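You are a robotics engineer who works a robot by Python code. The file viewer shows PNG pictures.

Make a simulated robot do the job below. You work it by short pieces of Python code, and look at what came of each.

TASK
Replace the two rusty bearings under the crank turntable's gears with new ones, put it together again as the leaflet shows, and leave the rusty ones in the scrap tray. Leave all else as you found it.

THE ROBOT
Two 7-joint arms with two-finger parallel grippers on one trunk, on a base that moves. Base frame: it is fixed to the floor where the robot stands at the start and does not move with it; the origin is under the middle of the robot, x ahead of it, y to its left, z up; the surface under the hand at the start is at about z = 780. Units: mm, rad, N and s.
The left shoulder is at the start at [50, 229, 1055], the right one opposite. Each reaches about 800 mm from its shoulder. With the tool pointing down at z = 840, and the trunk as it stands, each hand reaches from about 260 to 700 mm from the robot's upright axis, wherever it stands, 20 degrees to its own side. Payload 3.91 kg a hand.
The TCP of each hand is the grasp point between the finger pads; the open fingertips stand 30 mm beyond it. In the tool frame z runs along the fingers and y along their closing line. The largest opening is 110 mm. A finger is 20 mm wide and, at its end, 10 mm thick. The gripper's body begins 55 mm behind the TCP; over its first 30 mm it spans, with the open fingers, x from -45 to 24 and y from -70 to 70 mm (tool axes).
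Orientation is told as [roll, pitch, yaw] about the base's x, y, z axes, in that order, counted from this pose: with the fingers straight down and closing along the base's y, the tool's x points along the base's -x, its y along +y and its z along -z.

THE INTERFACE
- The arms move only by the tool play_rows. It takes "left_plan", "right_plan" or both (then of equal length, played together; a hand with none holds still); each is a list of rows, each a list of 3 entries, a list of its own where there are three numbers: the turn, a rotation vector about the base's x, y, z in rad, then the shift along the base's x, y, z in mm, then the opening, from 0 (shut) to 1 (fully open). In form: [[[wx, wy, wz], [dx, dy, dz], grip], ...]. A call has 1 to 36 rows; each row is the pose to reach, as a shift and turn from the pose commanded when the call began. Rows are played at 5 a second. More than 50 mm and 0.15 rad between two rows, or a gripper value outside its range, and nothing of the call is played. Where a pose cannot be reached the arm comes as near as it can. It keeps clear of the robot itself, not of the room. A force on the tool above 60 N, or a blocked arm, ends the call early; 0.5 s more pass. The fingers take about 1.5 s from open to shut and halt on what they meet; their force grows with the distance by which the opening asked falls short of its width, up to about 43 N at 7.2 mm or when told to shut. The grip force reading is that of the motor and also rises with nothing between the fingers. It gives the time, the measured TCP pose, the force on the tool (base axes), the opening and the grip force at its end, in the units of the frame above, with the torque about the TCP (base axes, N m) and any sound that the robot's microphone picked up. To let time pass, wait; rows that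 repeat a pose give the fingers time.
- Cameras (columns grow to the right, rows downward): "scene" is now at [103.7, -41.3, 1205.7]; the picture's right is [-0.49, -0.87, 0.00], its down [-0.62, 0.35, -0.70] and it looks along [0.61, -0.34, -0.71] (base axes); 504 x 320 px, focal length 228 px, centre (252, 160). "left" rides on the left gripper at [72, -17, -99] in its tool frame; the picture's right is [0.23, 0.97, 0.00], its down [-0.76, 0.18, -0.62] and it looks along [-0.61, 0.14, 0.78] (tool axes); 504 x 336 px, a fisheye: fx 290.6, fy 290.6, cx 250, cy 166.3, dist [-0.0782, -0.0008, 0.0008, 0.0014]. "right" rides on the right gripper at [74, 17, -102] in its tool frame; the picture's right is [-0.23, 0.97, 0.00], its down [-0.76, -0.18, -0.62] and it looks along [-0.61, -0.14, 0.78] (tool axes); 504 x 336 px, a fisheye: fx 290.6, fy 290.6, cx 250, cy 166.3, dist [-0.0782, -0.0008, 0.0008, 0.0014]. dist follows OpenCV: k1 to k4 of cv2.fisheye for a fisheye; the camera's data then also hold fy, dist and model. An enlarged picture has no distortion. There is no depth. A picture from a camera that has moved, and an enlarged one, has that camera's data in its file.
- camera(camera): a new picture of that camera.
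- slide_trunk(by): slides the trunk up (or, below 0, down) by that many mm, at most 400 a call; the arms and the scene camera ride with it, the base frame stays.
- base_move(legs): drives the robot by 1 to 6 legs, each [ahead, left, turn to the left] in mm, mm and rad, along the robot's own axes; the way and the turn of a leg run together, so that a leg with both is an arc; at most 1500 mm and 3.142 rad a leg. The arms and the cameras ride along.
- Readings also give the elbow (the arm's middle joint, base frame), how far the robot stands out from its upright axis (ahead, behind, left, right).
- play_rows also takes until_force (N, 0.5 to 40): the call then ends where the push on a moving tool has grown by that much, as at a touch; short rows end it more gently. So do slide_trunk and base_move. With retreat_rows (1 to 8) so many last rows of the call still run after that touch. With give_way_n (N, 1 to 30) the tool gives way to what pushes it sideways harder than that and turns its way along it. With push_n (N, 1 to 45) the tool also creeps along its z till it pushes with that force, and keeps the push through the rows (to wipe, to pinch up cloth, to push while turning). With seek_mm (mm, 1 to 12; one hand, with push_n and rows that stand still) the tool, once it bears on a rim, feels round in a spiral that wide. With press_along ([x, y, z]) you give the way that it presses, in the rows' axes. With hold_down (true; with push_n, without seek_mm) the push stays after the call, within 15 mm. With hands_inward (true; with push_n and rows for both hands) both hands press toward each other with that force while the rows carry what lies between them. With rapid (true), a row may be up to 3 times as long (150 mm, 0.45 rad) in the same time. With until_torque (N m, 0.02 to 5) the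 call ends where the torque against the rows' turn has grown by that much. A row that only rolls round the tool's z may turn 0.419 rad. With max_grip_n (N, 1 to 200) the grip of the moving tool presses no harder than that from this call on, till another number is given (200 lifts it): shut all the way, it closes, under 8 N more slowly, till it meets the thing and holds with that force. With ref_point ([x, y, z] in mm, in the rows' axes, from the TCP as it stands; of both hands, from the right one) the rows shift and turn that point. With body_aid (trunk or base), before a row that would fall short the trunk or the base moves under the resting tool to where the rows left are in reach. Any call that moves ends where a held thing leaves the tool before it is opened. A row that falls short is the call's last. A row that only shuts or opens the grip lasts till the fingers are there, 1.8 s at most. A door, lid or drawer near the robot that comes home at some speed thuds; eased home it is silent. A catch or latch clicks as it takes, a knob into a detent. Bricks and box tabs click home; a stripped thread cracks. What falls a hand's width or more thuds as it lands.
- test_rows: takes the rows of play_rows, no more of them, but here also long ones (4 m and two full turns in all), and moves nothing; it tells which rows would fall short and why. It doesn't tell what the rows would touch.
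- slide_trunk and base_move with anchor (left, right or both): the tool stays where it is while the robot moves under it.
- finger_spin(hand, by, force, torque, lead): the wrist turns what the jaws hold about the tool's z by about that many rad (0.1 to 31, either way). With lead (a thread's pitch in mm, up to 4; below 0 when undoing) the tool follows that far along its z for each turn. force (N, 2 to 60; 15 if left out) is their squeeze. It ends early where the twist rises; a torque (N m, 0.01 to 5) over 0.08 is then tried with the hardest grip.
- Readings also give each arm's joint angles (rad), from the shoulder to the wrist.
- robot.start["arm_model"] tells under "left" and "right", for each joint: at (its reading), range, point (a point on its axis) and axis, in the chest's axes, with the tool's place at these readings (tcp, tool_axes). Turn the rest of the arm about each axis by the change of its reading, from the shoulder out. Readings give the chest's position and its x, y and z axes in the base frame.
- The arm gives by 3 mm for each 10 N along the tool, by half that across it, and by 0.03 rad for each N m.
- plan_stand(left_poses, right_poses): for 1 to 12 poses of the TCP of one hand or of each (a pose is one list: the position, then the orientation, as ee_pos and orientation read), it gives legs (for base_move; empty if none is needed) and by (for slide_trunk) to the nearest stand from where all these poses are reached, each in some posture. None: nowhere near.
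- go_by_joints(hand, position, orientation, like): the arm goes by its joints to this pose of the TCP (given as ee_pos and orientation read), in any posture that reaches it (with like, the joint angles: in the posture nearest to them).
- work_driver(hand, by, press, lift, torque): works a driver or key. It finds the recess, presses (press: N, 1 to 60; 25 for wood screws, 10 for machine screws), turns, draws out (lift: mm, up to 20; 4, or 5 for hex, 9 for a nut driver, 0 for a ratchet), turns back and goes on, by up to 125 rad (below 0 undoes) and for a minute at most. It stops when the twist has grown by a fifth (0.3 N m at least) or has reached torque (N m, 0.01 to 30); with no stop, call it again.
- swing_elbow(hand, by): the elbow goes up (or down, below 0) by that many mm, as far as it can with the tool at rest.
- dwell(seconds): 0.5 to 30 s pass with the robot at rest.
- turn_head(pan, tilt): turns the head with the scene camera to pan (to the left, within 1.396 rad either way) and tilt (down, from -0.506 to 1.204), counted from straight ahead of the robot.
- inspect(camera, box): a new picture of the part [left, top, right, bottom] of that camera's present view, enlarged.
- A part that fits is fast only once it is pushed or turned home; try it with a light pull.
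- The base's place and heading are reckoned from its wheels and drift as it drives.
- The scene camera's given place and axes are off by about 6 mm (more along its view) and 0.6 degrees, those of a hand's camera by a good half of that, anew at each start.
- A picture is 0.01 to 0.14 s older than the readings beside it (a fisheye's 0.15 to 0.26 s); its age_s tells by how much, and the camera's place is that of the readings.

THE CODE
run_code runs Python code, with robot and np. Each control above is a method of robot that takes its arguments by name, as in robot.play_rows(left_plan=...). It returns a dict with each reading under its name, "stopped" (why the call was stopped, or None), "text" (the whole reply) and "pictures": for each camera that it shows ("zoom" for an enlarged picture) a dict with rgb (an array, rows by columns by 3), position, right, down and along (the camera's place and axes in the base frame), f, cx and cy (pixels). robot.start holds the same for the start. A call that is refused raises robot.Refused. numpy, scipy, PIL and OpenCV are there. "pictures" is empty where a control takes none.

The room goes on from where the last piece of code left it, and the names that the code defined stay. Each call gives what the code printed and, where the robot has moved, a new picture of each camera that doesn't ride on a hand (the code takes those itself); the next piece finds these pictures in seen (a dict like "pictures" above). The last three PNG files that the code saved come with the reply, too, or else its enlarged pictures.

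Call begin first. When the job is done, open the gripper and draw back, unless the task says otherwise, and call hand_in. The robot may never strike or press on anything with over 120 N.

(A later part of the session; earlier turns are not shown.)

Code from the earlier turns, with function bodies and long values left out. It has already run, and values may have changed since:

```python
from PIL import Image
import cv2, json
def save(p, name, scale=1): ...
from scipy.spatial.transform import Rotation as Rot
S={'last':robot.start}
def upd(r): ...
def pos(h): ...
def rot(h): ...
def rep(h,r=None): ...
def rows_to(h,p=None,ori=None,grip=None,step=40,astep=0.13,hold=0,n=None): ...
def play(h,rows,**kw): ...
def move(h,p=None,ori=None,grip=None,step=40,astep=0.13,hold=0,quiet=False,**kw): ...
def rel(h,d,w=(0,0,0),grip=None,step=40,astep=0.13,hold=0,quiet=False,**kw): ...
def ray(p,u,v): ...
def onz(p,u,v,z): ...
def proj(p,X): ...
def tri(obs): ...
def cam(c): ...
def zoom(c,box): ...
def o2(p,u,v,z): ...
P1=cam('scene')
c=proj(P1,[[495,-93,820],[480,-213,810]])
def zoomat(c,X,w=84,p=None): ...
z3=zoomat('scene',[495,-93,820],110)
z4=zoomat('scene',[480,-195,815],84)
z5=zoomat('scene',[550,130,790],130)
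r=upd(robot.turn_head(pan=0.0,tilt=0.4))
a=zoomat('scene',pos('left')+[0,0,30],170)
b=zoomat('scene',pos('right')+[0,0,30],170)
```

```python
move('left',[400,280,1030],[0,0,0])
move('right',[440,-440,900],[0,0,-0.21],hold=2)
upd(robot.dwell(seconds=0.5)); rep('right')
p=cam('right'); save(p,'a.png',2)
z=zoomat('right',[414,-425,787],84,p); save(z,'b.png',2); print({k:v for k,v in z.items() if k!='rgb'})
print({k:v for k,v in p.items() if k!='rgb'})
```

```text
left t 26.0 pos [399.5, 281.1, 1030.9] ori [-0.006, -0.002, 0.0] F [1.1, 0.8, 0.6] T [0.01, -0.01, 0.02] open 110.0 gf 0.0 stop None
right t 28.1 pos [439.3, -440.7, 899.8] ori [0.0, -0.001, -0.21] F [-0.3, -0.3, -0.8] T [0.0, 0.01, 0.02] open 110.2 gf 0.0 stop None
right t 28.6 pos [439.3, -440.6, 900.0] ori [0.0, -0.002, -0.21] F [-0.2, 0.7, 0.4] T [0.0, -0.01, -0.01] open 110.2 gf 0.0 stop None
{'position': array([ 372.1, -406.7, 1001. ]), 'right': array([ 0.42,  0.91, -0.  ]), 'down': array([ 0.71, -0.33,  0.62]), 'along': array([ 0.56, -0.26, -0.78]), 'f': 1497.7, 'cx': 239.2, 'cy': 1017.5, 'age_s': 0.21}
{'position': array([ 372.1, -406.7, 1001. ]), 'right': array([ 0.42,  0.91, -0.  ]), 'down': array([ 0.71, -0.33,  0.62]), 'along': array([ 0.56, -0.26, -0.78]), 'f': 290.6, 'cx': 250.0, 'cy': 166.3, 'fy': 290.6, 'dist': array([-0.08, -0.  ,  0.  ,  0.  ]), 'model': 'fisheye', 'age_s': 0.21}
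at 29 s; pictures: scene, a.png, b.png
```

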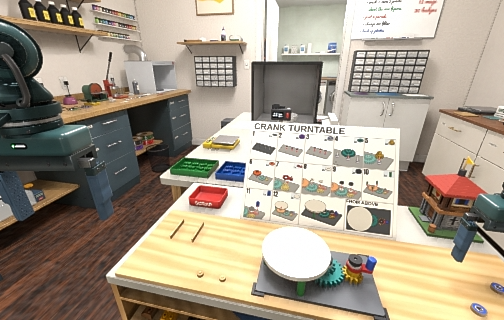

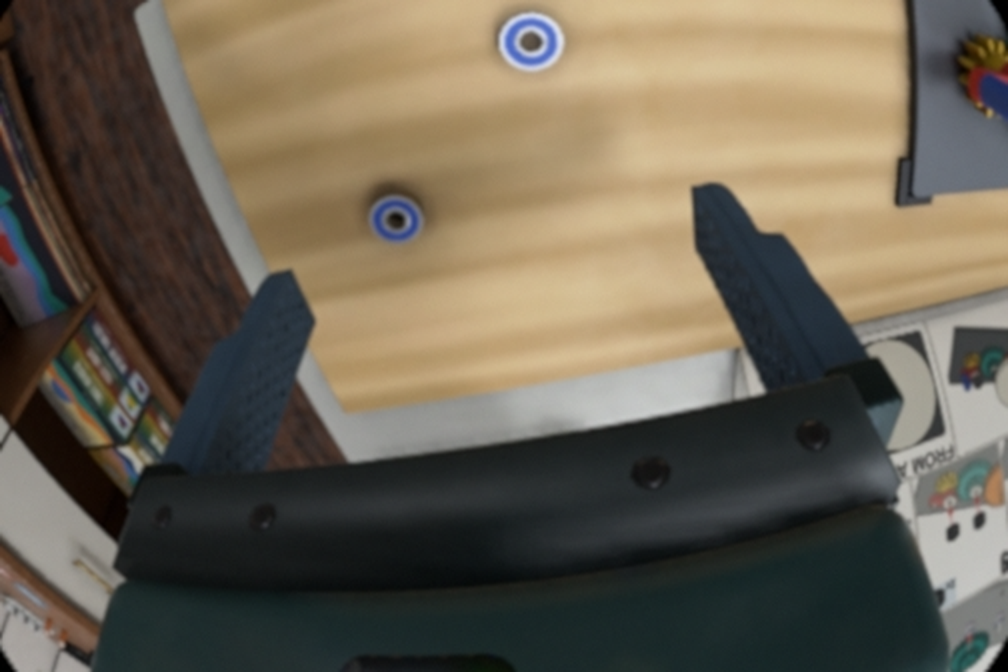

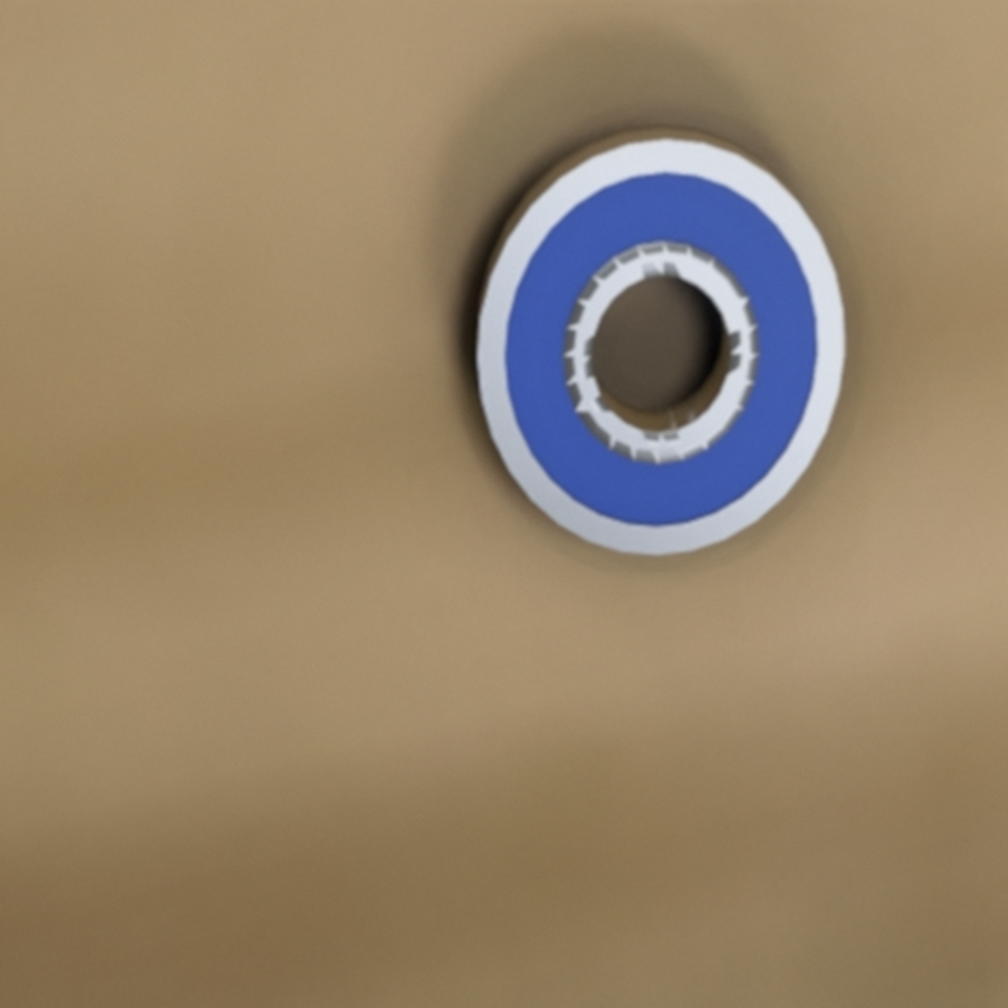

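```python
from scipy.optimize import least_squares
def circfit(P):
    A=np.c_[2*P[:,0],2*P[:,1],np.ones(len(P))]; b=(P[:,:2]**2).sum(1)
    x=np.linalg.lstsq(A,b,rcond=None)[0]; c=x[:2]; R=np.sqrt(x[2]+c@c)
    return c,R,np.std(np.linalg.norm(P[:,:2]-c,axis=1)-R)
def onzN(p,uv,z):
    uv=np.asarray(uv,float)
    d=p['along'][None]+((uv[:,0]-p['cx'])/p['f'])[:,None]*p['right'][None]+((uv[:,1]-p['cy'])/p['f'])[:,None]*p['down'][None]
    return p['position'][None]+d*((z-p['position'][2])/d[:,2])[:,None]
PIX=0.0
def bluering(z,zh=787):
    im=z['rgb'].astype(np.float32)
    s=im[...,2]-im[...,0]
    m=np.percentile(s[s>35],70) if (s>35).sum()>200 else None
    if m is None: return None
    s4=cv2.resize(s,None,fx=4,fy=4,interpolation=cv2.INTER_CUBIC)
    cs,_=cv2.findContours((s4>m*0.55).astype(np.uint8),cv2.RETR_EXTERNAL,cv2.CHAIN_APPROX_NONE)
    best=None
    for c in cs:
        if len(c)<300: continue
        uv=(c[:,0,:]+0.5)/4-0.5+PIX
        cc,R,e=circfit(onzN(z,uv,zh))
        if e<0.15 and 6<R<12: best=(np.r_[cc,zh],R,e)
    return best
def zoomq(c,X,w=60,p=None):
    p=p or cam(c); H,W=p['rgb'].shape[:2]
    u,v=proj(p,X)[0]
    if not(0<u<W and 0<v<H): return None
    l=int(round(np.clip(u-w/2,0,W-w))); t=int(round(np.clip(v-w/2,0,H-w)))
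    return zoom(c,[l,t,l+w,t+w])
B=[np.array([410,-421,787.]),np.array([456,-503,787.])]
OBS=[]
def collect(h='right'):
    upd(robot.dwell(seconds=0.5))
    p=cam(h)
    for i,b in enumerate(B):
        z=zoomq(h,b,76,p)
        if z is None: continue
        f=bluering(z)
        print(i,f)
        if f: OBS.append((i,{k:v for k,v in z.items() if k!='rgb'},f[0],f[1],pos(h),rot(h)))
collect()
for P,o in [([410,-450,860],[0,0,-0.21]),([400,-440,960],[0,0,-0.21]),([420,-450,880],[0,0,-1.2]),([430,-450,880],[0,0,-2.2]),([440,-450,880],[0,0,-3.1])]:
    move('right',P,o,hold=1); collect()
print(S['last']['right_joint angles'])
```

```text
0 (array([ 408.53, -411.24,  787.  ]), np.float64(9.756246879646946), np.float64(0.016127027445186962))
1 (array([ 453.96, -493.12,  787.  ]), np.float64(9.745650397540038), np.float64(0.027983798538377905))
right t 30.2 pos [411.1, -450.6, 859.3] ori [0.0, -0.002, -0.21] F [-0.6, -0.4, 0.0] T [0.0, 0.01, -0.04] open 110.2 gf 0.1 stop None
0 (array([ 411.36, -410.88,  787.  ]), np.float64(9.78290238230423), np.float64(0.026033001120261814))
1 (array([ 456.99, -493.22,  787.  ]), np.float64(9.7578763980608), np.float64(0.04199960555776652))
right t 31.8 pos [399.8, -438.3, 958.0] ori [-0.002, 0.007, -0.208] F [0.2, 1.3, -0.5] T [-0.03, -0.02, 0.04] open 110.2 gf 0.1 stop None
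0 (array([ 410.17, -411.58,  787.  ]), np.float64(9.603704201555894), np.float64(0.021350771063131487))
1 (array([ 454.86, -492.46,  787.  ]), np.float64(9.609689690889477), np.float64(0.025914967437408835))
right t 34.3 pos [420.3, -453.1, 880.2] ori [0.0, 0.002, -1.206] F [0.1, -0.5, 0.3] T [0.02, 0.01, -0.02] open 110.2 gf 0.1 stop None
0 (array([ 401.61, -412.39,  787.  ]), np.float64(9.780909727053238), np.float64(0.01573095878980172))
1 (array([ 446.98, -494.01,  787.  ]), np.float64(9.696901809446048), np.float64(0.03166891249875728))
right t 36.8 pos [429.9, -448.8, 879.0] ori [0.0, -0.002, -2.196] F [0.3, -0.6, -0.2] T [0.04, 0.02, -0.02] open 110.2 gf 0.1 stop None
0 (array([ 396.89, -408.8 ,  787.  ]), np.float64(9.76203800429868), np.float64(0.022728792170493207))
1 (array([ 442.37, -490.24,  787.  ]), np.float64(9.666223098857898), np.float64(0.03257196448122057))
right t 39.1 pos [439.4, -450.4, 881.2] ori [-0.001, -0.003, -3.106] F [-0.3, -0.1, -0.1] T [0.01, 0.0, -0.01] open 110.2 gf 0.1 stop None
0 (array([ 395.86, -400.36,  787.  ]), np.float64(9.814868347259383), np.float64(0.032306478595046595))
1 (array([ 441.51, -482.76,  787.  ]), np.float64(9.814931026291775), np.float64(0.024309482203700168))
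[-0.508, 2.227, 0.157, 1.613, -0.97, 1.169, 0.098]
at 40 s; pictures: scene, 077_zoom.png, 081_zoom.png, 082_zoom.png
```

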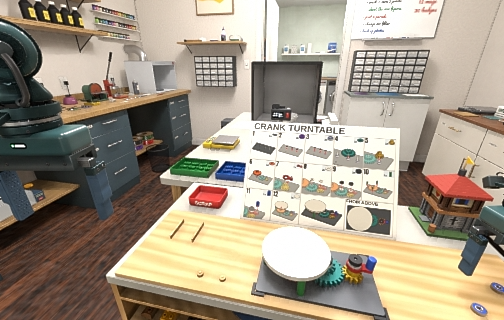

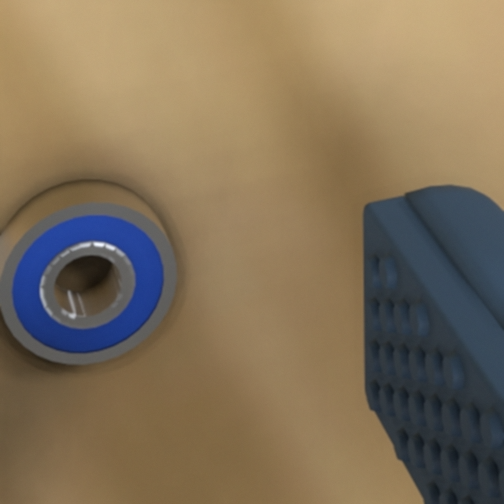

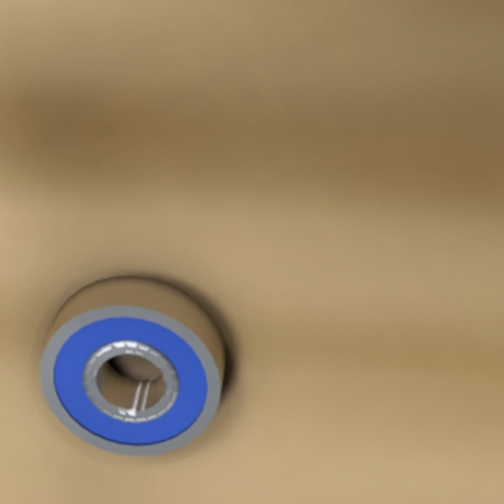

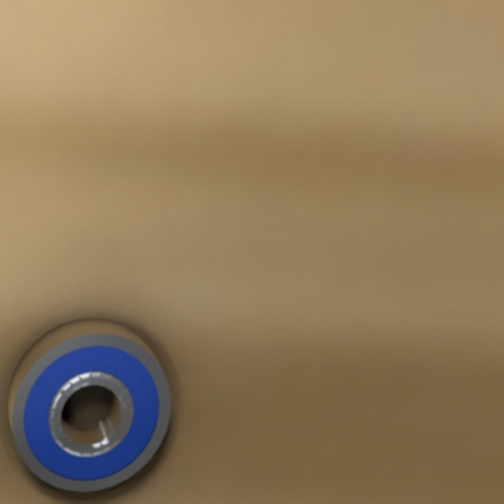

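```python
B=[np.array([404,-405,787.]),np.array([450,-487,787.])]
for P,o in [([420,-450,880],[0,0,-1.6]),([420,-440,880],[0.4,0,-0.8]),([420,-450,880],[-0.4,0,-0.3]),([400,-450,880],[0,-0.4,-0.21]),([400,-440,880],[0,0.3,-0.21]),([370,-440,880],[0,0,0.2])]:
    move('right',P,o,hold=1); collect()
def corr(p,x):
    A=np.stack([p['right'],p['down'],p['along']],1)
    A2=A@Rot.from_rotvec(x[:3]).as_matrix()
    q=dict(p); q['right'],q['down'],q['along']=A2.T; q['position']=p['position']+A@x[3:6]
    return q
def res(x,OBS=OBS):
    out=[]
    for i,p,X,R,tp,tr in OBS:
        uv=proj(p,X)[0]; q=corr(p,x); b=x[6+3*i:9+3*i]
        Y=onz(q,uv[0],uv[1],b[2])
        out+=list((Y-b)[:2])
        out.append(5*(R*np.linalg.norm(Y-q['position'])/np.linalg.norm(X-p['position'])-x[12]))
    return np.array(out)
s=least_squares(res,np.r_[np.zeros(6),B[0],B[1],9.6]); print(np.round(s.x,4).tolist()); print(res(s.x).reshape(-1,3))
```

```text
right t 42.4 pos [422.3, -448.9, 880.2] ori [0.003, -0.002, -1.598] F [0.0, 0.5, 0.1] T [0.02, -0.02, 0.01] open 110.2 gf 0.1 stop None
0 (array([ 398.35, -411.89,  787.  ]), np.float64(9.83980684918089), np.float64(0.016751239007965556))
1 (array([ 443.89, -494.06,  787.  ]), np.float64(9.76629589565493), np.float64(0.02975882476616332))
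right t 44.9 pos [417.3, -440.1, 879.0] ori [0.404, 0.0, -0.796] F [-0.2, -0.9, -0.7] T [-0.01, 0.01, 0.0] open 110.2 gf 0.0 stop None
0 (array([ 406.81, -412.25,  787.  ]), np.float64(9.729383206096347), np.float64(0.02546850072458957))
1 (array([ 451.92, -493.76,  787.  ]), np.float64(9.68524920075805), np.float64(0.0433054718489621))
right t 47.3 pos [421.5, -450.8, 881.2] ori [-0.402, 0.001, -0.299] F [-0.4, -0.4, -0.1] T [-0.03, 0.01, -0.03] open 110.2 gf 0.1 stop None
0 (array([ 409.13, -414.81,  787.  ]), np.float64(9.902607976715988), np.float64(0.029155762213732495))
1 (array([ 455.19, -498.15,  787.  ]), np.float64(9.887494861478283), np.float64(0.03089334404629937))
right t 49.2 pos [398.8, -449.0, 879.9] ori [0.005, -0.4, -0.208] F [0.3, -0.2, 0.2] T [0.0, -0.01, -0.02] open 110.2 gf 0.1 stop None
0 (array([ 416.86, -411.05,  787.  ]), np.float64(9.916355214271352), np.float64(0.06059558883596278))
1 (array([ 463.2 , -495.13,  787.  ]), np.float64(9.925409340461263), np.float64(0.06326769059785908))
right t 51.7 pos [401.5, -441.3, 880.5] ori [-0.01, 0.294, -0.213] F [-0.2, 0.5, 0.5] T [0.02, 0.02, -0.01] open 110.2 gf 0.2 stop None
0 (array([ 407.37, -411.94,  787.  ]), np.float64(9.636260935660562), np.float64(0.018852655814125728))
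1 (array([ 452.36, -492.86,  787.  ]), np.float64(9.630423904254297), np.float64(0.02574512553289007))
right t 53.5 pos [371.2, -439.5, 879.7] ori [0.004, 0.004, 0.199] F [0.5, 0.6, 0.2] T [0.01, 0.0, 0.01] open 110.2 gf 0.0 stop None
0 (array([ 413.42, -409.02,  787.  ]), np.float64(9.709497517991435), np.float64(0.04338204004708407))
1 (array([ 459.28, -491.15,  787.  ]), np.float64(9.739553436484792), np.float64(0.05196597768163157))
[0.0001, 0.0044, -0.0059, 2.2743, -1.261, -4.9294, 404.4337, -407.1981, 798.9353, 448.4856, -485.2195, 798.749, 9.3092]
[[-0.15  0.13  0.21]
 [ 0.   -0.09  0.21]
 [ 0.65  0.32 -0.15]
 [ 0.6   0.45 -0.21]
 [ 0.57  0.14 -0.09]
 [ 0.42  0.17 -0.03]
 [-0.56  0.76  0.14]
 [-0.7   1.1  -0.22]
 [ 1.23 -0.73  0.03]
 [ 1.12 -0.2  -0.39]
 [-0.    0.19  0.31]
 [ 0.04 -0.14  0.36]
 [-0.74  0.1   0.42]
 [-0.73 -0.11  0.11]
 [-0.74 -1.14  0.14]
 [-0.75 -1.22  0.03]
 [-0.08  0.01  0.1 ]
 [-0.22 -0.19  0.03]
 [ 0.85  0.63 -0.26]
 [ 0.96  0.25 -0.1 ]
 [-0.38 -0.51 -0.2 ]
 [-0.59 -0.02 -0.22]
 [-0.64  0.1  -0.21]
 [-0.16 -0.   -0.01]]
at 54 s; pictures: scene, 108_zoom.png, 112_zoom.png, 113_zoom.png
```

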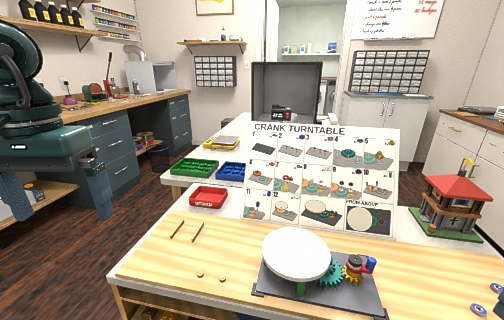

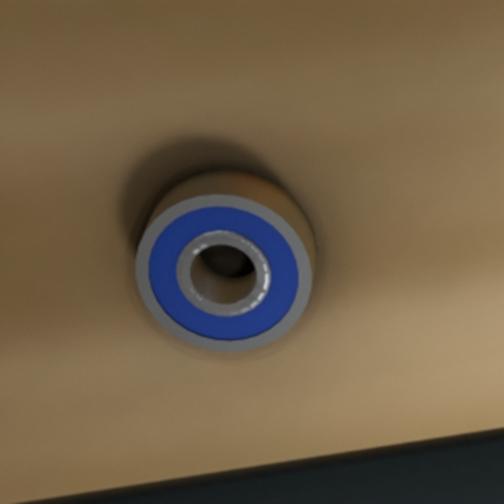

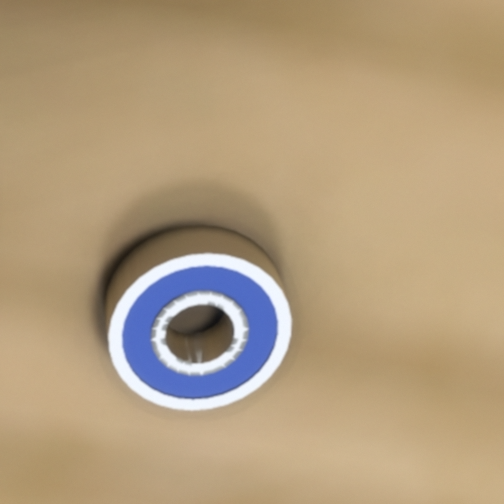

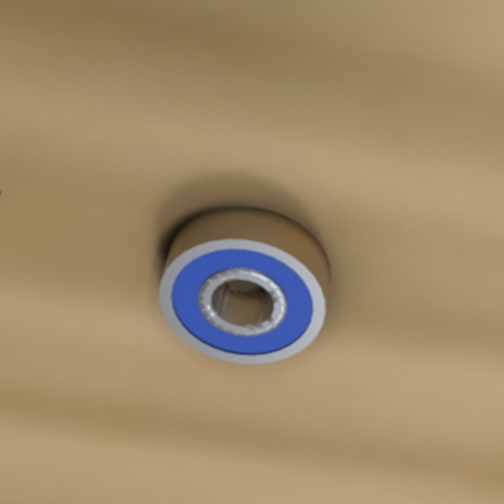

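```python
CAL={'right':s.x[:6].copy(),'left':np.zeros(6),'scene':np.zeros(6)}
def ccam(c): return corr(cam(c),CAL[c])
def czoom(c,X,w=84):
    p=ccam(c); H,W=p['rgb'].shape[:2]
    u,v=proj(p,X)[0]
    l=int(round(np.clip(u-w/2,0,W-w))); t=int(round(np.clip(v-w/2,0,H-w)))
    return corr(zoom(c,[l,t,l+w,t+w]),CAL[c])
move('right',[400,-400,940],[0,0,-0.21])
move('right',[460,-195,930],[0,0,-0.21],hold=2); upd(robot.dwell(seconds=0.5)); rep('right')
p=ccam('right'); save(p,'a.png',2)
V1=czoom('right',[470,-205,840],110); save(V1,'b.png',2)
```

```text
right t 55.2 pos [398.3, -396.8, 939.5] ori [0.002, 0.003, -0.208] F [0.4, -0.1, 0.4] T [0.0, 0.01, 0.02] open 110.2 gf 0.0 stop None
right t 57.0 pos [461.5, -198.4, 929.6] ori [0.001, -0.005, -0.215] F [-0.1, 0.4, -1.1] T [-0.01, -0.02, 0.01] open 110.2 gf 0.1 stop None
right t 57.5 pos [461.6, -198.2, 929.6] ori [0.001, -0.005, -0.213] F [-1.0, 0.3, 0.1] T [-0.03, -0.02, -0.01] open 110.2 gf 0.1 stop None
at 57 s; pictures: scene, a.png, b.png
```

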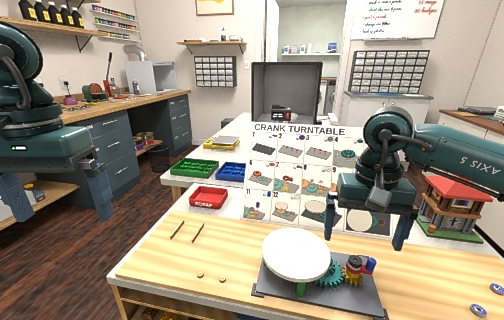

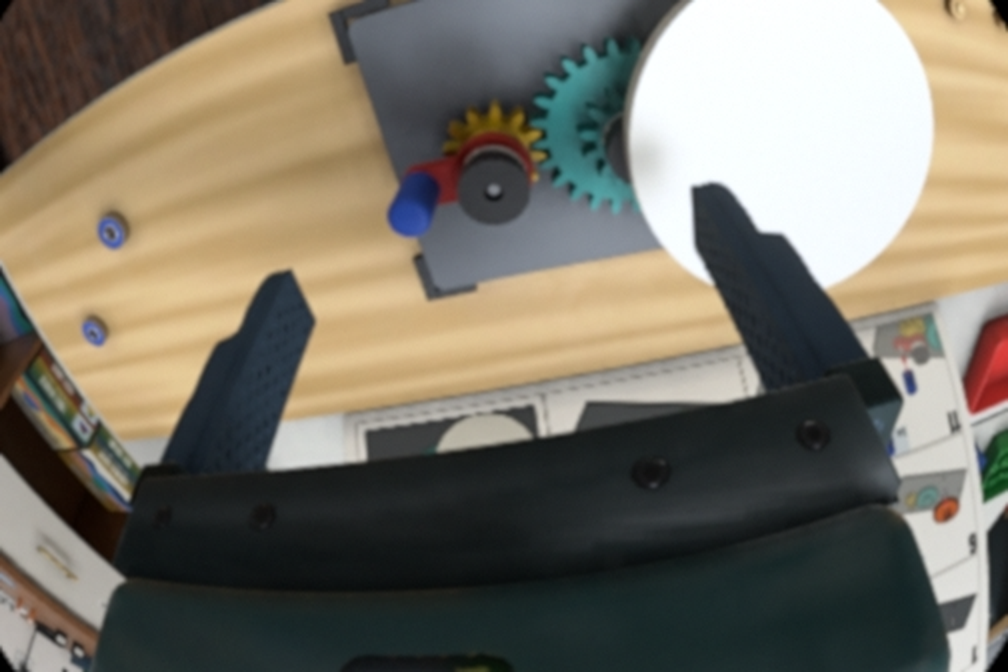

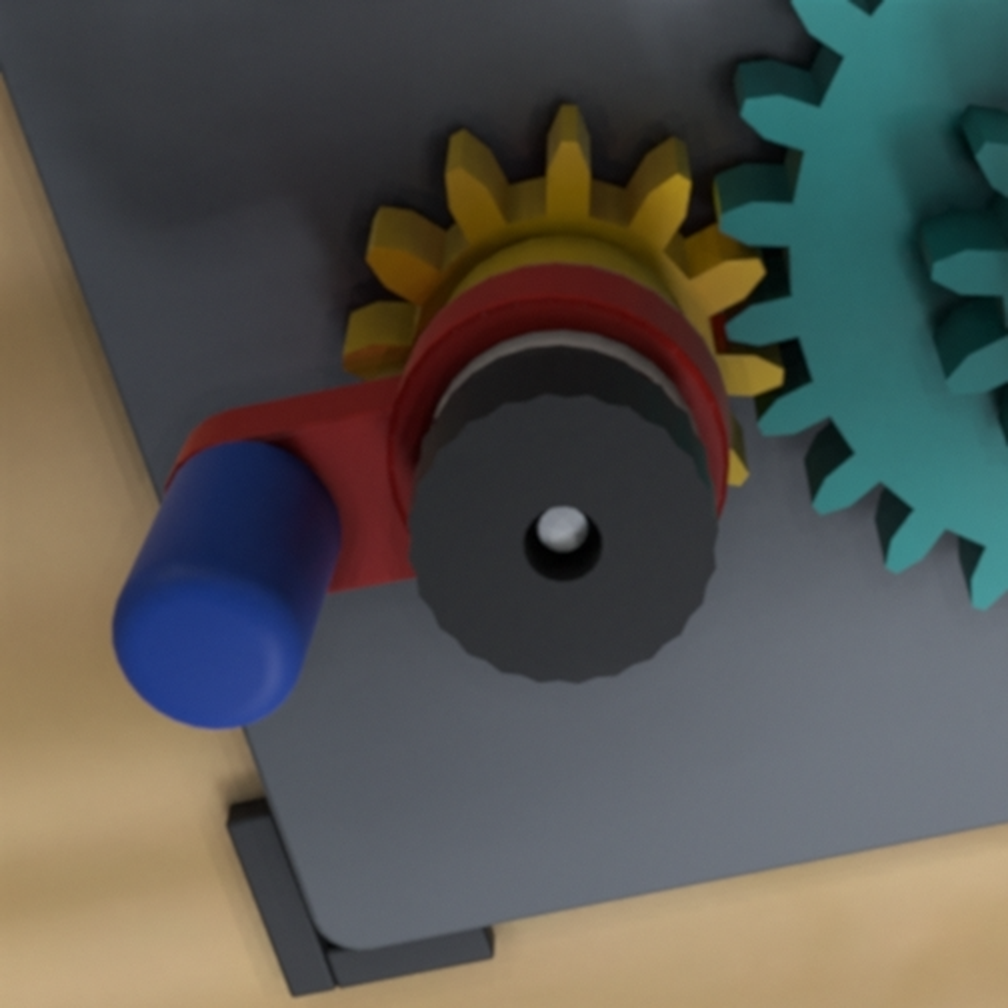

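```python
VP1=czoom('right',[480,-90,855],200); 
move('right',[470,-90,940],[0,0,-0.21],hold=2); upd(robot.dwell(seconds=0.5)); rep('right')
VP2=czoom('right',[480,-90,855],250); save(VP2,'a.png',2)
V2=czoom('right',[465,-200,840],110); save(V2,'b.png',2)
move('right',[400,-260,920],[0,0,-0.21],hold=2); upd(robot.dwell(seconds=0.5)); rep('right')
V3=czoom('right',[465,-200,835],110); save(V3,'c.png',2)
VP3=czoom('right',[480,-90,855],160)
```

```text
right t 58.6 pos [470.0, -91.1, 941.7] ori [-0.003, 0.007, -0.205] F [-0.7, 0.1, -0.6] T [0.01, 0.0, -0.03] open 110.2 gf 0.0 stop None
right t 59.1 pos [470.0, -91.1, 941.6] ori [-0.003, 0.005, -0.205] F [-0.4, 0.5, -1.1] T [0.02, 0.0, 0.03] open 110.2 gf 0.1 stop None
right t 60.6 pos [401.2, -258.8, 919.2] ori [0.003, -0.004, -0.209] F [-0.5, 0.3, 0.3] T [0.01, -0.01, 0.01] open 110.2 gf 0.1 stop None
right t 61.1 pos [401.2, -258.6, 919.2] ori [0.003, -0.002, -0.211] F [-0.5, 0.5, -0.1] T [-0.01, 0.01, -0.02] open 110.2 gf 0.0 stop None
at 61 s; pictures: scene, a.png, b.png, c.png
```

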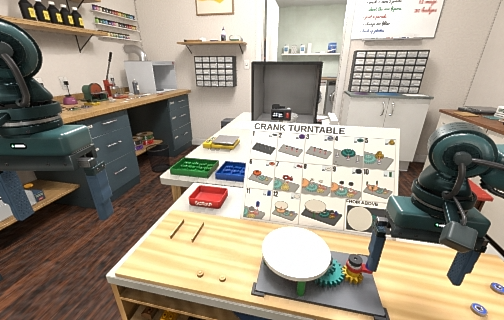

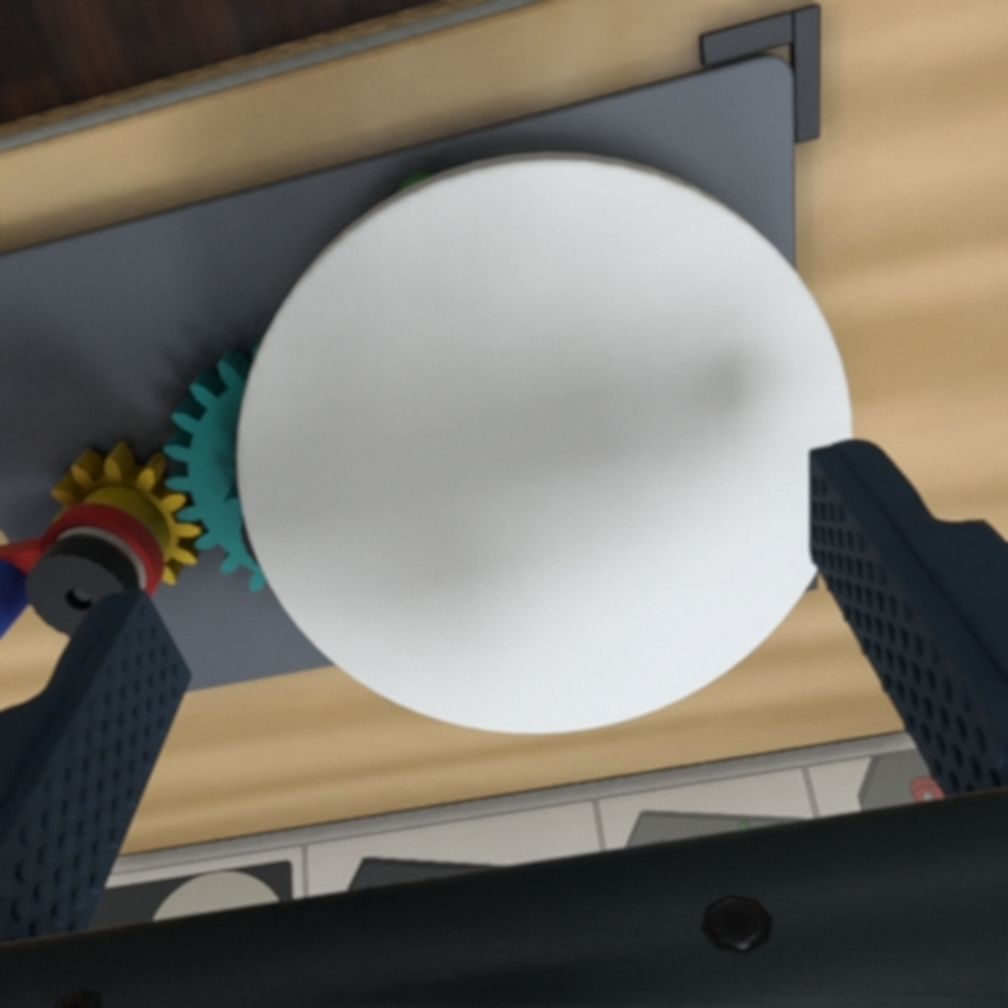

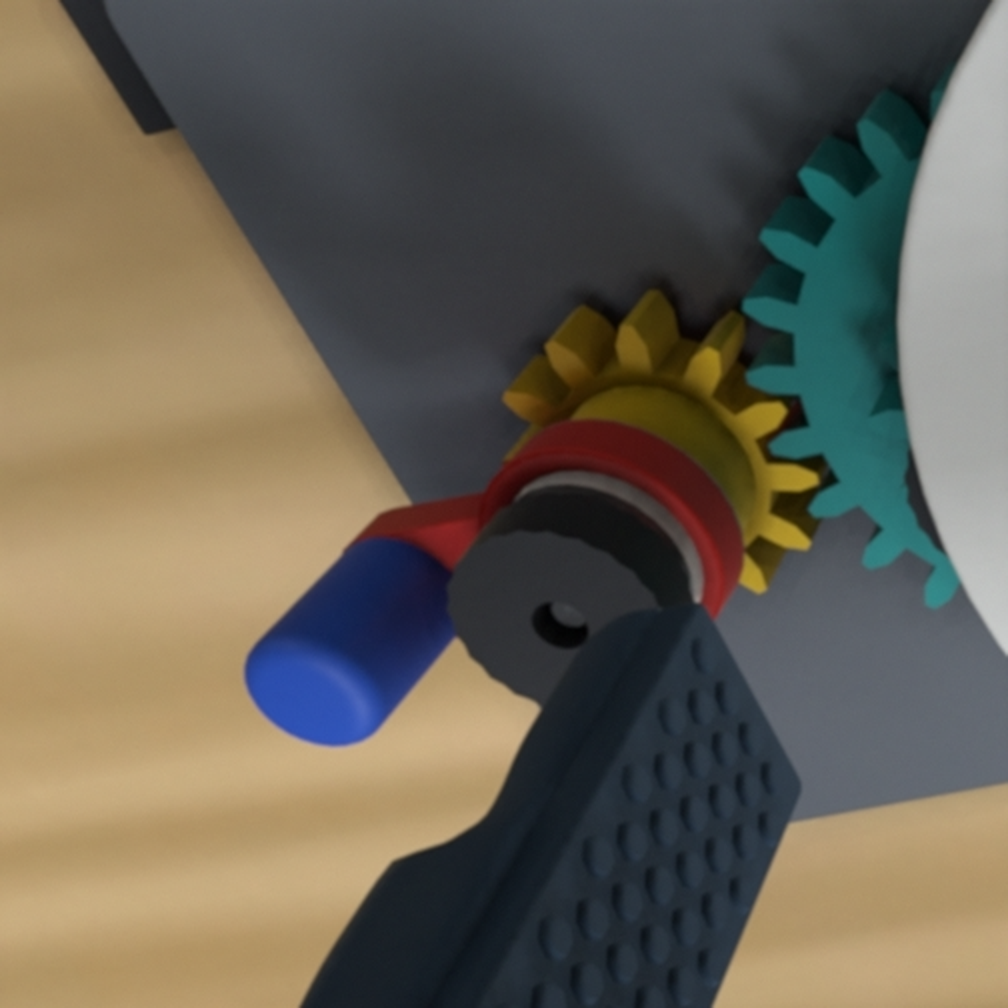

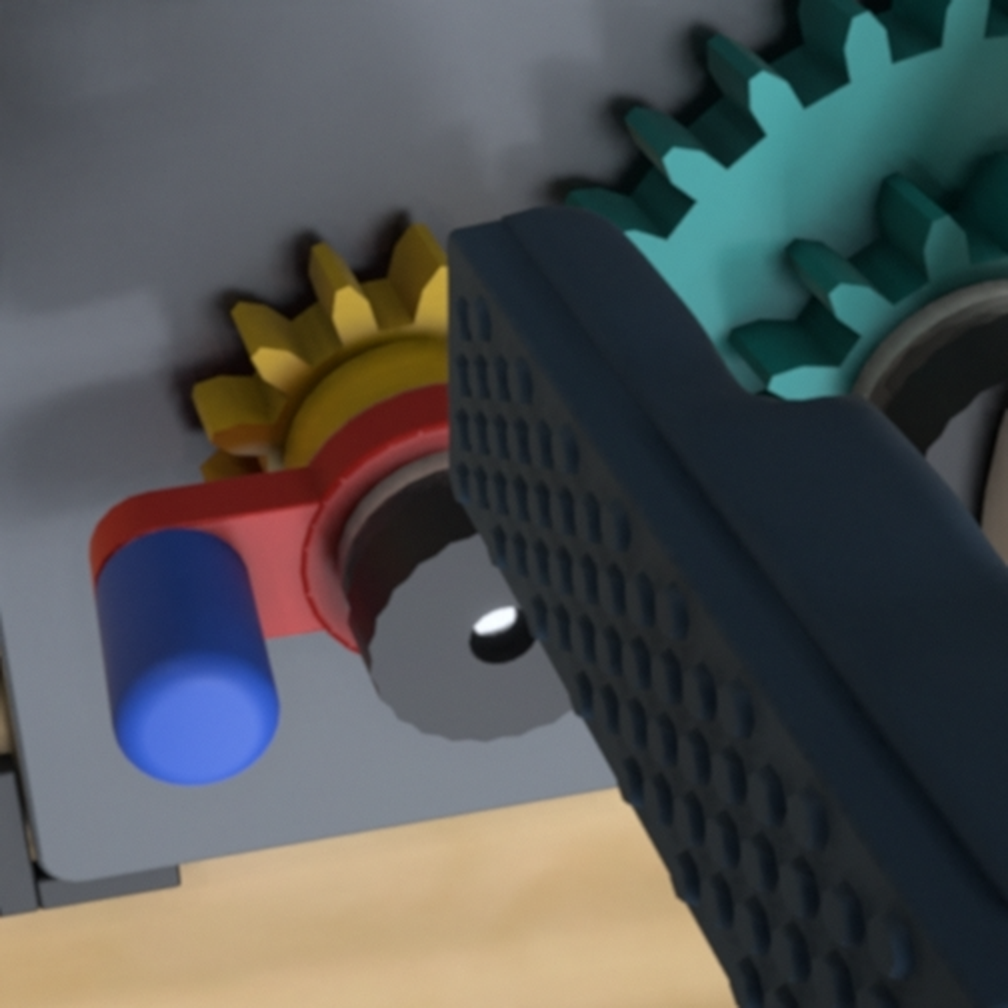

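```python
from scipy.ndimage import map_coordinates, gaussian_filter1d
def T2(*obs): return tri([(p,u/2,v/2) for p,u,v in obs])
print('nut hole',T2((V1,563,541),(V2,560,623),(V3,502,635)))
print('stud top',T2((V1,563,527),(V3,497,617)))
print('bracket',T2((V1,493,957),(V3,180,883)))
print('handle',T2((V1,205,655),(V2,312,700),(V3,196,725)))
def sample(p,X):
    uv=proj(p,X); im=p['rgb'].astype(float)
    return np.stack([map_coordinates(im[...,k],[uv[:,1],uv[:,0]],order=1,cval=np.nan) for k in range(3)],1)
def edgepts(p,c,R,angs,srch=2.0,fn=None,sign=0,n=81):
    out=[]; rs=np.linspace(R-srch,R+srch,n)
    for a in angs:
        X=np.c_[c[0]+rs*np.cos(a),c[1]+rs*np.sin(a),np.full(n,c[2])]
        s=sample(p,X)
        if np.isnan(s).any(): continue
        if fn is None: g=np.linalg.norm(gaussian_filter1d(s,1.5,axis=0,order=1,mode='nearest'),axis=1)
        else:
            g=gaussian_filter1d(fn(s),1.5,order=1,mode='nearest'); g=np.abs(g) if sign==0 else g*sign
        i=int(np.argmax(g))
        if 0<i<n-1:
            d=0.5*(g[i-1]-g[i+1])/(g[i-1]-2*g[i]+g[i+1]); r=rs[i]+d*(rs[1]-rs[0])
            out.append([c[0]+r*np.cos(a),c[1]+r*np.sin(a),c[2],g[i]])
    return np.array(out)
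def robcirc(P,R=None,tol=0.15):
    best=None; rng=np.random.default_rng(0)
    for _ in range(300):
        I=rng.choice(len(P),3,replace=False)
        try: c,r,_e=circfit(P[I])
        except: continue
        if R is not None and abs(r-R)>max(1.0,0.04*R): continue
        inl=np.abs(np.linalg.norm(P[:,:2]-c,axis=1)-r)<tol
        if best is None or inl.sum()>best.sum(): best=inl
    c,r,e=circfit(P[best]); return c,r,e,best
def fitc(p,c,R,a0=0,a1=360,srch=2.0,fn=None,sign=0,tol=0.15,pr=True):
    P=edgepts(p,c,R,np.radians(np.arange(a0,a1,2.)),srch,fn,sign)
    cc,r,e,inl=robcirc(P,R,tol)
    if pr: print('circle',np.round(cc,2),'z',c[2],'R %.2f e %.3f'%(r,e),inl.sum(),'/',len(P))
    return np.r_[cc,c[2]],r
def ortho(p,c,half,z=None,n=900,grid=5,circles=(),name=None):
    z=c[2] if z is None else z
    t=np.linspace(half,-half,n); X,Y=np.meshgrid(c[0]+t,c[1]+t,indexing='ij')
    uv=proj(p,np.c_[X.ravel(),Y.ravel(),np.full(n*n,z)]).astype(np.float32).reshape(n,n,2)
    im=cv2.remap(np.ascontiguousarray(p['rgb']),uv[...,0],uv[...,1],cv2.INTER_CUBIC)
    k=(n-1)/(2*half)
    def px(x,y): return (int(round((c[1]+half-y)*k)),int(round((c[0]+half-x)*k)))
    if grid:
        for g in np.arange(np.ceil((c[0]-half)/grid)*grid,c[0]+half,grid):
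            v=px(g,0)[1]; cv2.line(im,(0,v),(12,v),(255,255,0),1); cv2.putText(im,'%g'%g,(14,v+4),0,0.4,(255,255,0),1)
        for g in np.arange(np.ceil((c[1]-half)/grid)*grid,c[1]+half,grid):
            u=px(0,g)[0]; cv2.line(im,(u,0),(u,12),(255,255,0),1); cv2.putText(im,'%g'%g,(u-16,24),0,0.4,(255,255,0),1)
    for cc,R in circles:
        cv2.circle(im,px(cc[0],cc[1]),int(round(R*k)),(255,0,255),1); cv2.drawMarker(im,px(cc[0],cc[1]),(255,0,255),0,10,1)
    if name: Image.fromarray(im).save(name)
    return im
for z in (852,858,864):
    for p in (VP1,VP2,VP3):
        try: fitc(p,[478,-88,z],68,-80,80,srch=12,fn=lambda s:s[:,2],sign=-1,tol=0.3)
        except Exception as e: print(e)
```

```text
nut hole (array([ 466.08, -198.74,  853.51]), [0.7003802239448338, 1.1541502209163987, 0.8116740441726084])
stud top (array([ 466.66, -198.36,  848.75]), [0.135362232815026, 0.13536223281494436])
bracket (array([ 536.64, -241.42,  793.91]), [0.1542846966653307, 0.15428469666525413])
handle (array([ 460.49, -228.54,  858.57]), [0.5945586064669329, 1.472714531873067, 1.1620874662443808])
circle [490.88 -82.77] z 852 R 70.16 e 0.082 28 / 80
circle [493.23 -89.25] z 852 R 65.74 e 0.140 32 / 80
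circle [488.09 -78.03] z 852 R 65.65 e 0.124 20 / 80
circle [487.34 -85.35] z 858 R 67.91 e 0.091 58 / 80
circle [488.57 -83.68] z 858 R 68.44 e 0.146 68 / 80
circle [484.16 -88.24] z 858 R 67.73 e 0.050 52 / 80
circle [484.1  -87.93] z 864 R 65.59 e 0.097 59 / 80
circle [485.85 -82.67] z 864 R 66.25 e 0.062 69 / 80
circle [478.5  -93.08] z 864 R 65.25 e 0.043 53 / 80
at 61 s; pictures: none, as the robot has not moved
```

```python
move('right',[400,-400,920],[0,0,-0.21],quiet=True)
move('right',[404,-407,860],[0,0,-0.21],hold=2,quiet=True)
def mb(b=[404.4,-407.2,799],h='right'):
    z=czoom(h,b,70); f=bluering(z,b[2]); return f
for d in [(0,0,0),(0,0,0),(3,0,0),(-3,0,0),(0,3,0),(0,-3,0),(0,0,-10),(0,0,10),(0,0,30),(0,0,-30),(20,0,0),(-20,0,0),(0,20,0),(0,-20,0),(0.5,0,0),(0.5,0,0),(-0.5,0,0),(-0.5,0,0)]:
    rel('right',d,hold=2,quiet=True); upd(robot.dwell(seconds=0.5))
    f=mb(); print(d,pos('right'),S['last']['right_orientation'],f[0],round(f[1],3),'rel',f[0][:2]-pos('right')[:2], S['last']['chest position'])
```

```text
(0, 0, 0) [ 402.  -406.9  858.5] [-0.002, 0.0, -0.21] [ 404.94 -406.72  799.  ] 9.289 rel [2.94 0.18] [0.3, 0.1, 1026.7]
(0, 0, 0) [ 402.  -406.9  858.5] [-0.002, 0.0, -0.21] [ 404.92 -406.77  799.  ] 9.288 rel [2.92 0.13] [0.3, 0.1, 1026.7]
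(3, 0, 0) [ 407.3 -406.4  859.1] [-0.002, 0.0, -0.21] [ 403.93 -407.78  799.  ] 9.303 rel [-3.37 -1.38] [0.3, 0.1, 1026.7]
(-3, 0, 0) [ 403.6 -406.6  858.7] [-0.002, 0.0, -0.21] [ 405.22 -406.74  799.  ] 9.283 rel [ 1.62 -0.14] [0.3, 0.1, 1026.7]
(0, 3, 0) [ 403.6 -403.1  858.9] [-0.002, 0.0, -0.21] [ 404.   -407.19  799.  ] 9.277 rel [ 0.4  -4.09] [0.3, 0.1, 1026.7]
(0, -3, 0) [ 403.8 -406.   860.2] [-0.002, 0.0, -0.21] [ 405.06 -408.26  799.  ] 9.357 rel [ 1.26 -2.26] [0.3, 0.1, 1026.7]
(0, 0, -10) [ 403.9 -405.6  850.3] [-0.002, 0.0, -0.21] [ 405.43 -407.2   799.  ] 9.31 rel [ 1.53 -1.6 ] [0.3, 0.1, 1026.7]
(0, 0, 10) [ 402.5 -407.5  859.6] [-0.002, 0.0, -0.21] [ 404.41 -406.45  799.  ] 9.258 rel [1.91 1.05] [0.3, 0.1, 1026.7]
(0, 0, 30) [ 402.3 -405.8  890.3] [-0.002, 0.0, -0.21] [ 404.93 -408.64  799.  ] 9.277 rel [ 2.63 -2.84] [0.3, 0.1, 1026.7]
(0, 0, -30) [ 403.8 -406.1  861.9] [-0.002, 0.0, -0.21] [ 405.3  -406.88  799.  ] 9.331 rel [ 1.5  -0.78] [0.3, 0.1, 1026.7]
(20, 0, 0) [ 425.8 -403.8  860.8] [-0.002, 0.0, -0.21] [ 404.75 -406.59  799.  ] 9.344 rel [-21.05  -2.79] [0.3, 0.1, 1026.7]
(-20, 0, 0) [ 404.6 -405.9  860.2] [-0.002, 0.0, -0.21] [ 404.14 -408.37  799.  ] 9.316 rel [-0.46 -2.47] [0.3, 0.1, 1026.7]
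(0, 20, 0) [ 403.2 -386.2  861.1] [-0.002, 0.0, -0.21] [ 404.42 -408.56  799.  ] 9.259 rel [  1.22 -22.36] [0.3, 0.1, 1026.7]
(0, -20, 0) [ 403.3 -406.   860.8] [-0.002, 0.0, -0.21] [ 405.15 -406.75  799.  ] 9.303 rel [ 1.85 -0.75] [0.3, 0.1, 1026.7]
(0.5, 0, 0) [ 405.2 -407.1  860.5] [-0.002, 0.0, -0.21] [ 405.15 -406.77  799.  ] 9.302 rel [-0.05  0.33] [0.3, 0.1, 1026.7]
(0.5, 0, 0) [ 405.5 -406.3  858.8] [-0.002, 0.0, -0.21] [ 402.96 -407.49  799.  ] 9.309 rel [-2.54 -1.19] [0.3, 0.1, 1026.7]
(-0.5, 0, 0) [ 405.4 -406.3  858.8] [-0.002, 0.0, -0.21] [ 402.97 -407.49  799.  ] 9.31 rel [-2.43 -1.19] [0.3, 0.1, 1026.7]
(-0.5, 0, 0) [ 404.4 -406.2  860. ] [-0.002, 0.0, -0.21] [ 404.26 -407.87  799.  ] 9.312 rel [-0.14 -1.67] [0.3, 0.1, 1026.7]
at 85 s; pictures: scene, 202_zoom.png, 206_zoom.png, 210_zoom.png
```

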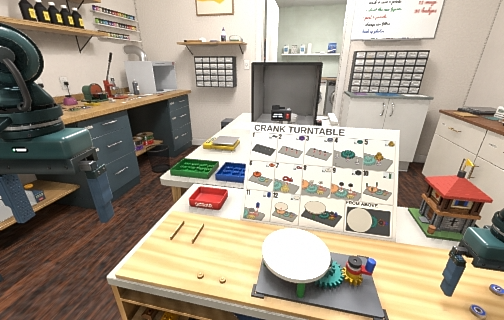

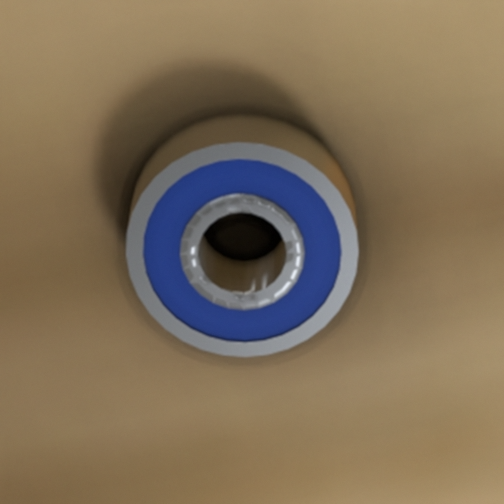

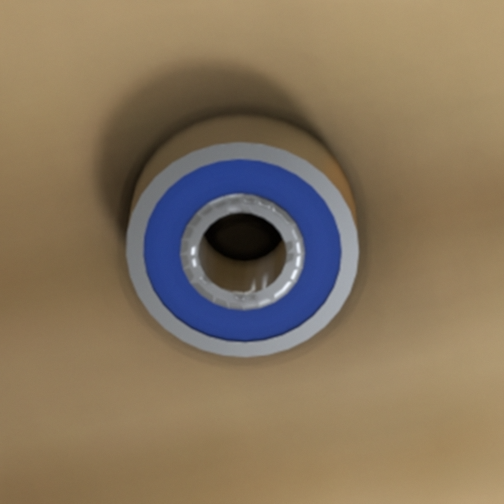

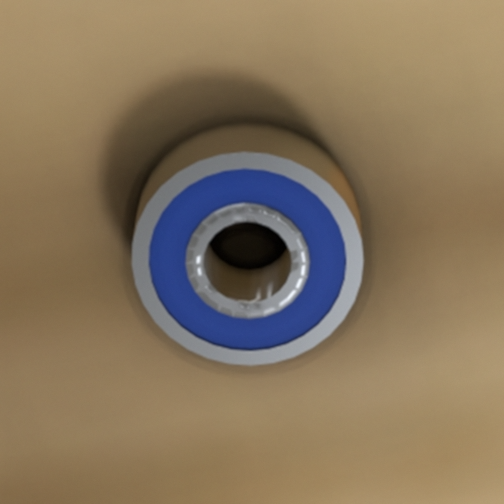

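```python
RB=9.305
def mb3(b=[404.4,-407.2,799],h='right'):
    z=czoom(h,b,70); f=bluering(z,b[2])
    X=z['position']+(f[0]-z['position'])*RB/f[1]
    return X,z
X0=None
def test(seq):
    cum=np.zeros(3); X,z=mb3(); r0=X-z['position']; p0=pos('right')
    for d in seq:
        rel('right',d,hold=2,quiet=True); upd(robot.dwell(seconds=0.5)); cum+=d
        X,z=mb3(); print('cmd',cum,'read',pos('right')-p0,'vis',r0-(X-z['position']),'cam-tcp',z['position']-pos('right'),np.round(z['along'],4).tolist(),S['last']['right_orientation'])
test([(0.5,0,0)]*6+[(-0.5,0,0)]*6+[(0,0.5,0)]*5+[(0,-0.5,0)]*5+[(0,0,-2)]*3)
```

```text
cmd [0.5 0.  0. ] read [0.1 0.1 0. ] vis [0.02 0.03 0.02] cam-tcp [-71.2   36.49 104.26] [0.5648, -0.2636, -0.7821] [-0.002, 0.0, -0.21]
cmd [1. 0. 0.] read [ 2.1 -0.5  0.8] vis [ 0.91  0.22 -0.27] cam-tcp [-71.8   37.5  103.75] [0.5658, -0.2646, -0.781] [-0.002, 0.0, -0.21]
cmd [1.5 0.  0. ] read [ 2.1 -0.5  0.8] vis [ 0.89  0.2  -0.23] cam-tcp [-71.8   37.5  103.75] [0.5657, -0.2647, -0.781] [-0.002, 0.0, -0.21]
cmd [2. 0. 0.] read [ 2.1 -0.5  0.8] vis [ 0.88  0.2  -0.22] cam-tcp [-71.8   37.5  103.66] [0.5657, -0.2647, -0.7811] [-0.002, 0.0, -0.21]
cmd [2.5 0.  0. ] read [ 0.8 -0.9  0.4] vis [ 2.09 -0.1   0.01] cam-tcp [-70.1   38.79 104.17] [0.5648, -0.263, -0.7823] [-0.002, 0.0, -0.21]
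cmd [3. 0. 0.] read [ 0.8 -0.9  0.4] vis [ 2.08 -0.12  0.01] cam-tcp [-70.1   38.79 104.17] [0.5647, -0.2631, -0.7824] [-0.002, 0.0, -0.21]
cmd [2.5 0.  0. ] read [ 0.8 -0.9  0.4] vis [ 2.08 -0.11  0.01] cam-tcp [-70.1   38.79 104.07] [0.5647, -0.2631, -0.7824] [-0.002, 0.0, -0.21]
cmd [2. 0. 0.] read [ 0.8 -0.9  0.4] vis [ 2.08 -0.12  0.02] cam-tcp [-70.1   38.79 104.07] [0.5647, -0.263, -0.7824] [-0.002, 0.0, -0.21]
cmd [1.5 0.  0. ] read [ 1.4 -0.4  0.7] vis [ 1.02 -0.06 -1.01] cam-tcp [-71.    37.1  102.46] [0.5647, -0.2636, -0.7821] [-0.002, 0.0, -0.21]
cmd [1. 0. 0.] read [ 1.8  1.5 -1.8] vis [ 1.05  1.01 -0.96] cam-tcp [-71.6   35.7  106.36] [0.5646, -0.2637, -0.7822] [-0.002, 0.0, -0.21]
cmd [0.5 0.  0. ] read [ 1.   0.4 -1.1] vis [-0.22  1.16 -1.24] cam-tcp [-70.9   38.7  103.55] [0.5659, -0.2647, -0.7808] [-0.002, 0.0, -0.21]
cmd [0. 0. 0.] read [ 1.   0.5 -1. ] vis [-0.18  1.16 -1.24] cam-tcp [-70.9   38.6  103.45] [0.566, -0.2646, -0.7807] [-0.002, 0.0, -0.21]
cmd [0.  0.5 0. ] read [ 0.5  0.5 -0.8] vis [-0.7   1.22 -0.92] cam-tcp [-70.9   38.6  103.45] [0.566, -0.2647, -0.7808] [-0.002, 0.0, -0.21]
cmd [0. 1. 0.] read [ 0.5  0.5 -0.8] vis [-0.69  1.25 -0.89] cam-tcp [-70.9   38.7  103.45] [0.566, -0.2646, -0.7808] [-0.002, 0.0, -0.21]
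cmd [0.  1.5 0. ] read [-1.6  2.2 -1.4] vis [-0.57  2.15 -0.77] cam-tcp [-69.5   37.3  105.66] [0.5655, -0.2637, -0.7815] [-0.002, 0.0, -0.21]
cmd [0. 2. 0.] read [-1.6  2.1 -1.4] vis [-0.59  2.12 -0.75] cam-tcp [-69.5   37.4  105.76] [0.5655, -0.2637, -0.7815] [-0.002, 0.0, -0.21]
cmd [0.  2.5 0. ] read [-0.3  2.5 -1.2] vis [-0.29  3.05 -0.53] cam-tcp [-71.29  37.3  104.47] [0.5638, -0.2637, -0.7827] [-0.002, 0.0, -0.21]
cmd [0. 2. 0.] read [-0.3  2.4 -1.2] vis [-0.29  3.   -0.54] cam-tcp [-71.29  37.3  104.47] [0.5638, -0.2637, -0.7827] [-0.002, 0.0, -0.21]
cmd [0.  1.5 0. ] read [ 0.3  2.4 -0.5] vis [-0.66  1.92 -0.73] cam-tcp [-72.7   36.59 104.26] [0.5656, -0.2633, -0.7815] [-0.002, 0.0, -0.21]
cmd [0. 1. 0.] read [ 0.3  2.4 -0.4] vis [-0.64  1.94 -0.71] cam-tcp [-72.7   36.59 104.16] [0.5657, -0.2632, -0.7815] [-0.002, 0.0, -0.21]
cmd [0.  0.5 0. ] read [ 0.3  2.4 -0.4] vis [-0.64  1.93 -0.72] cam-tcp [-72.7   36.59 104.16] [0.5657, -0.2632, -0.7815] [-0.002, 0.0, -0.21]
cmd [0. 0. 0.] read [-1.   0.6 -1.5] vis [-0.37  0.85 -0.46] cam-tcp [-70.    37.79 105.87] [0.5642, -0.2627, -0.7828] [-0.002, 0.0, -0.21]
cmd [ 0.  0. -2.] read [ 0.   0.8 -1.4] vis [-0.58  0.78 -1.64] cam-tcp [-70.3   37.59 103.67] [0.5652, -0.2625, -0.7821] [-0.002, 0.0, -0.21]
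cmd [ 0.  0. -4.] read [ 0.   1.  -3.6] vis [-0.52  0.91 -3.66] cam-tcp [-70.09  37.5  104.97] [0.5647, -0.2636, -0.7821] [-0.002, 0.0, -0.21]
cmd [ 0.  0. -6.] read [ 0.1  0.  -6.6] vis [-0.31 -0.03 -5.57] cam-tcp [-70.99  36.9  105.67] [0.5636, -0.2641, -0.7827] [-0.002, 0.0, -0.21]
at 116 s; pictures: scene, 305_zoom.png, 309_zoom.png, 313_zoom.png
```

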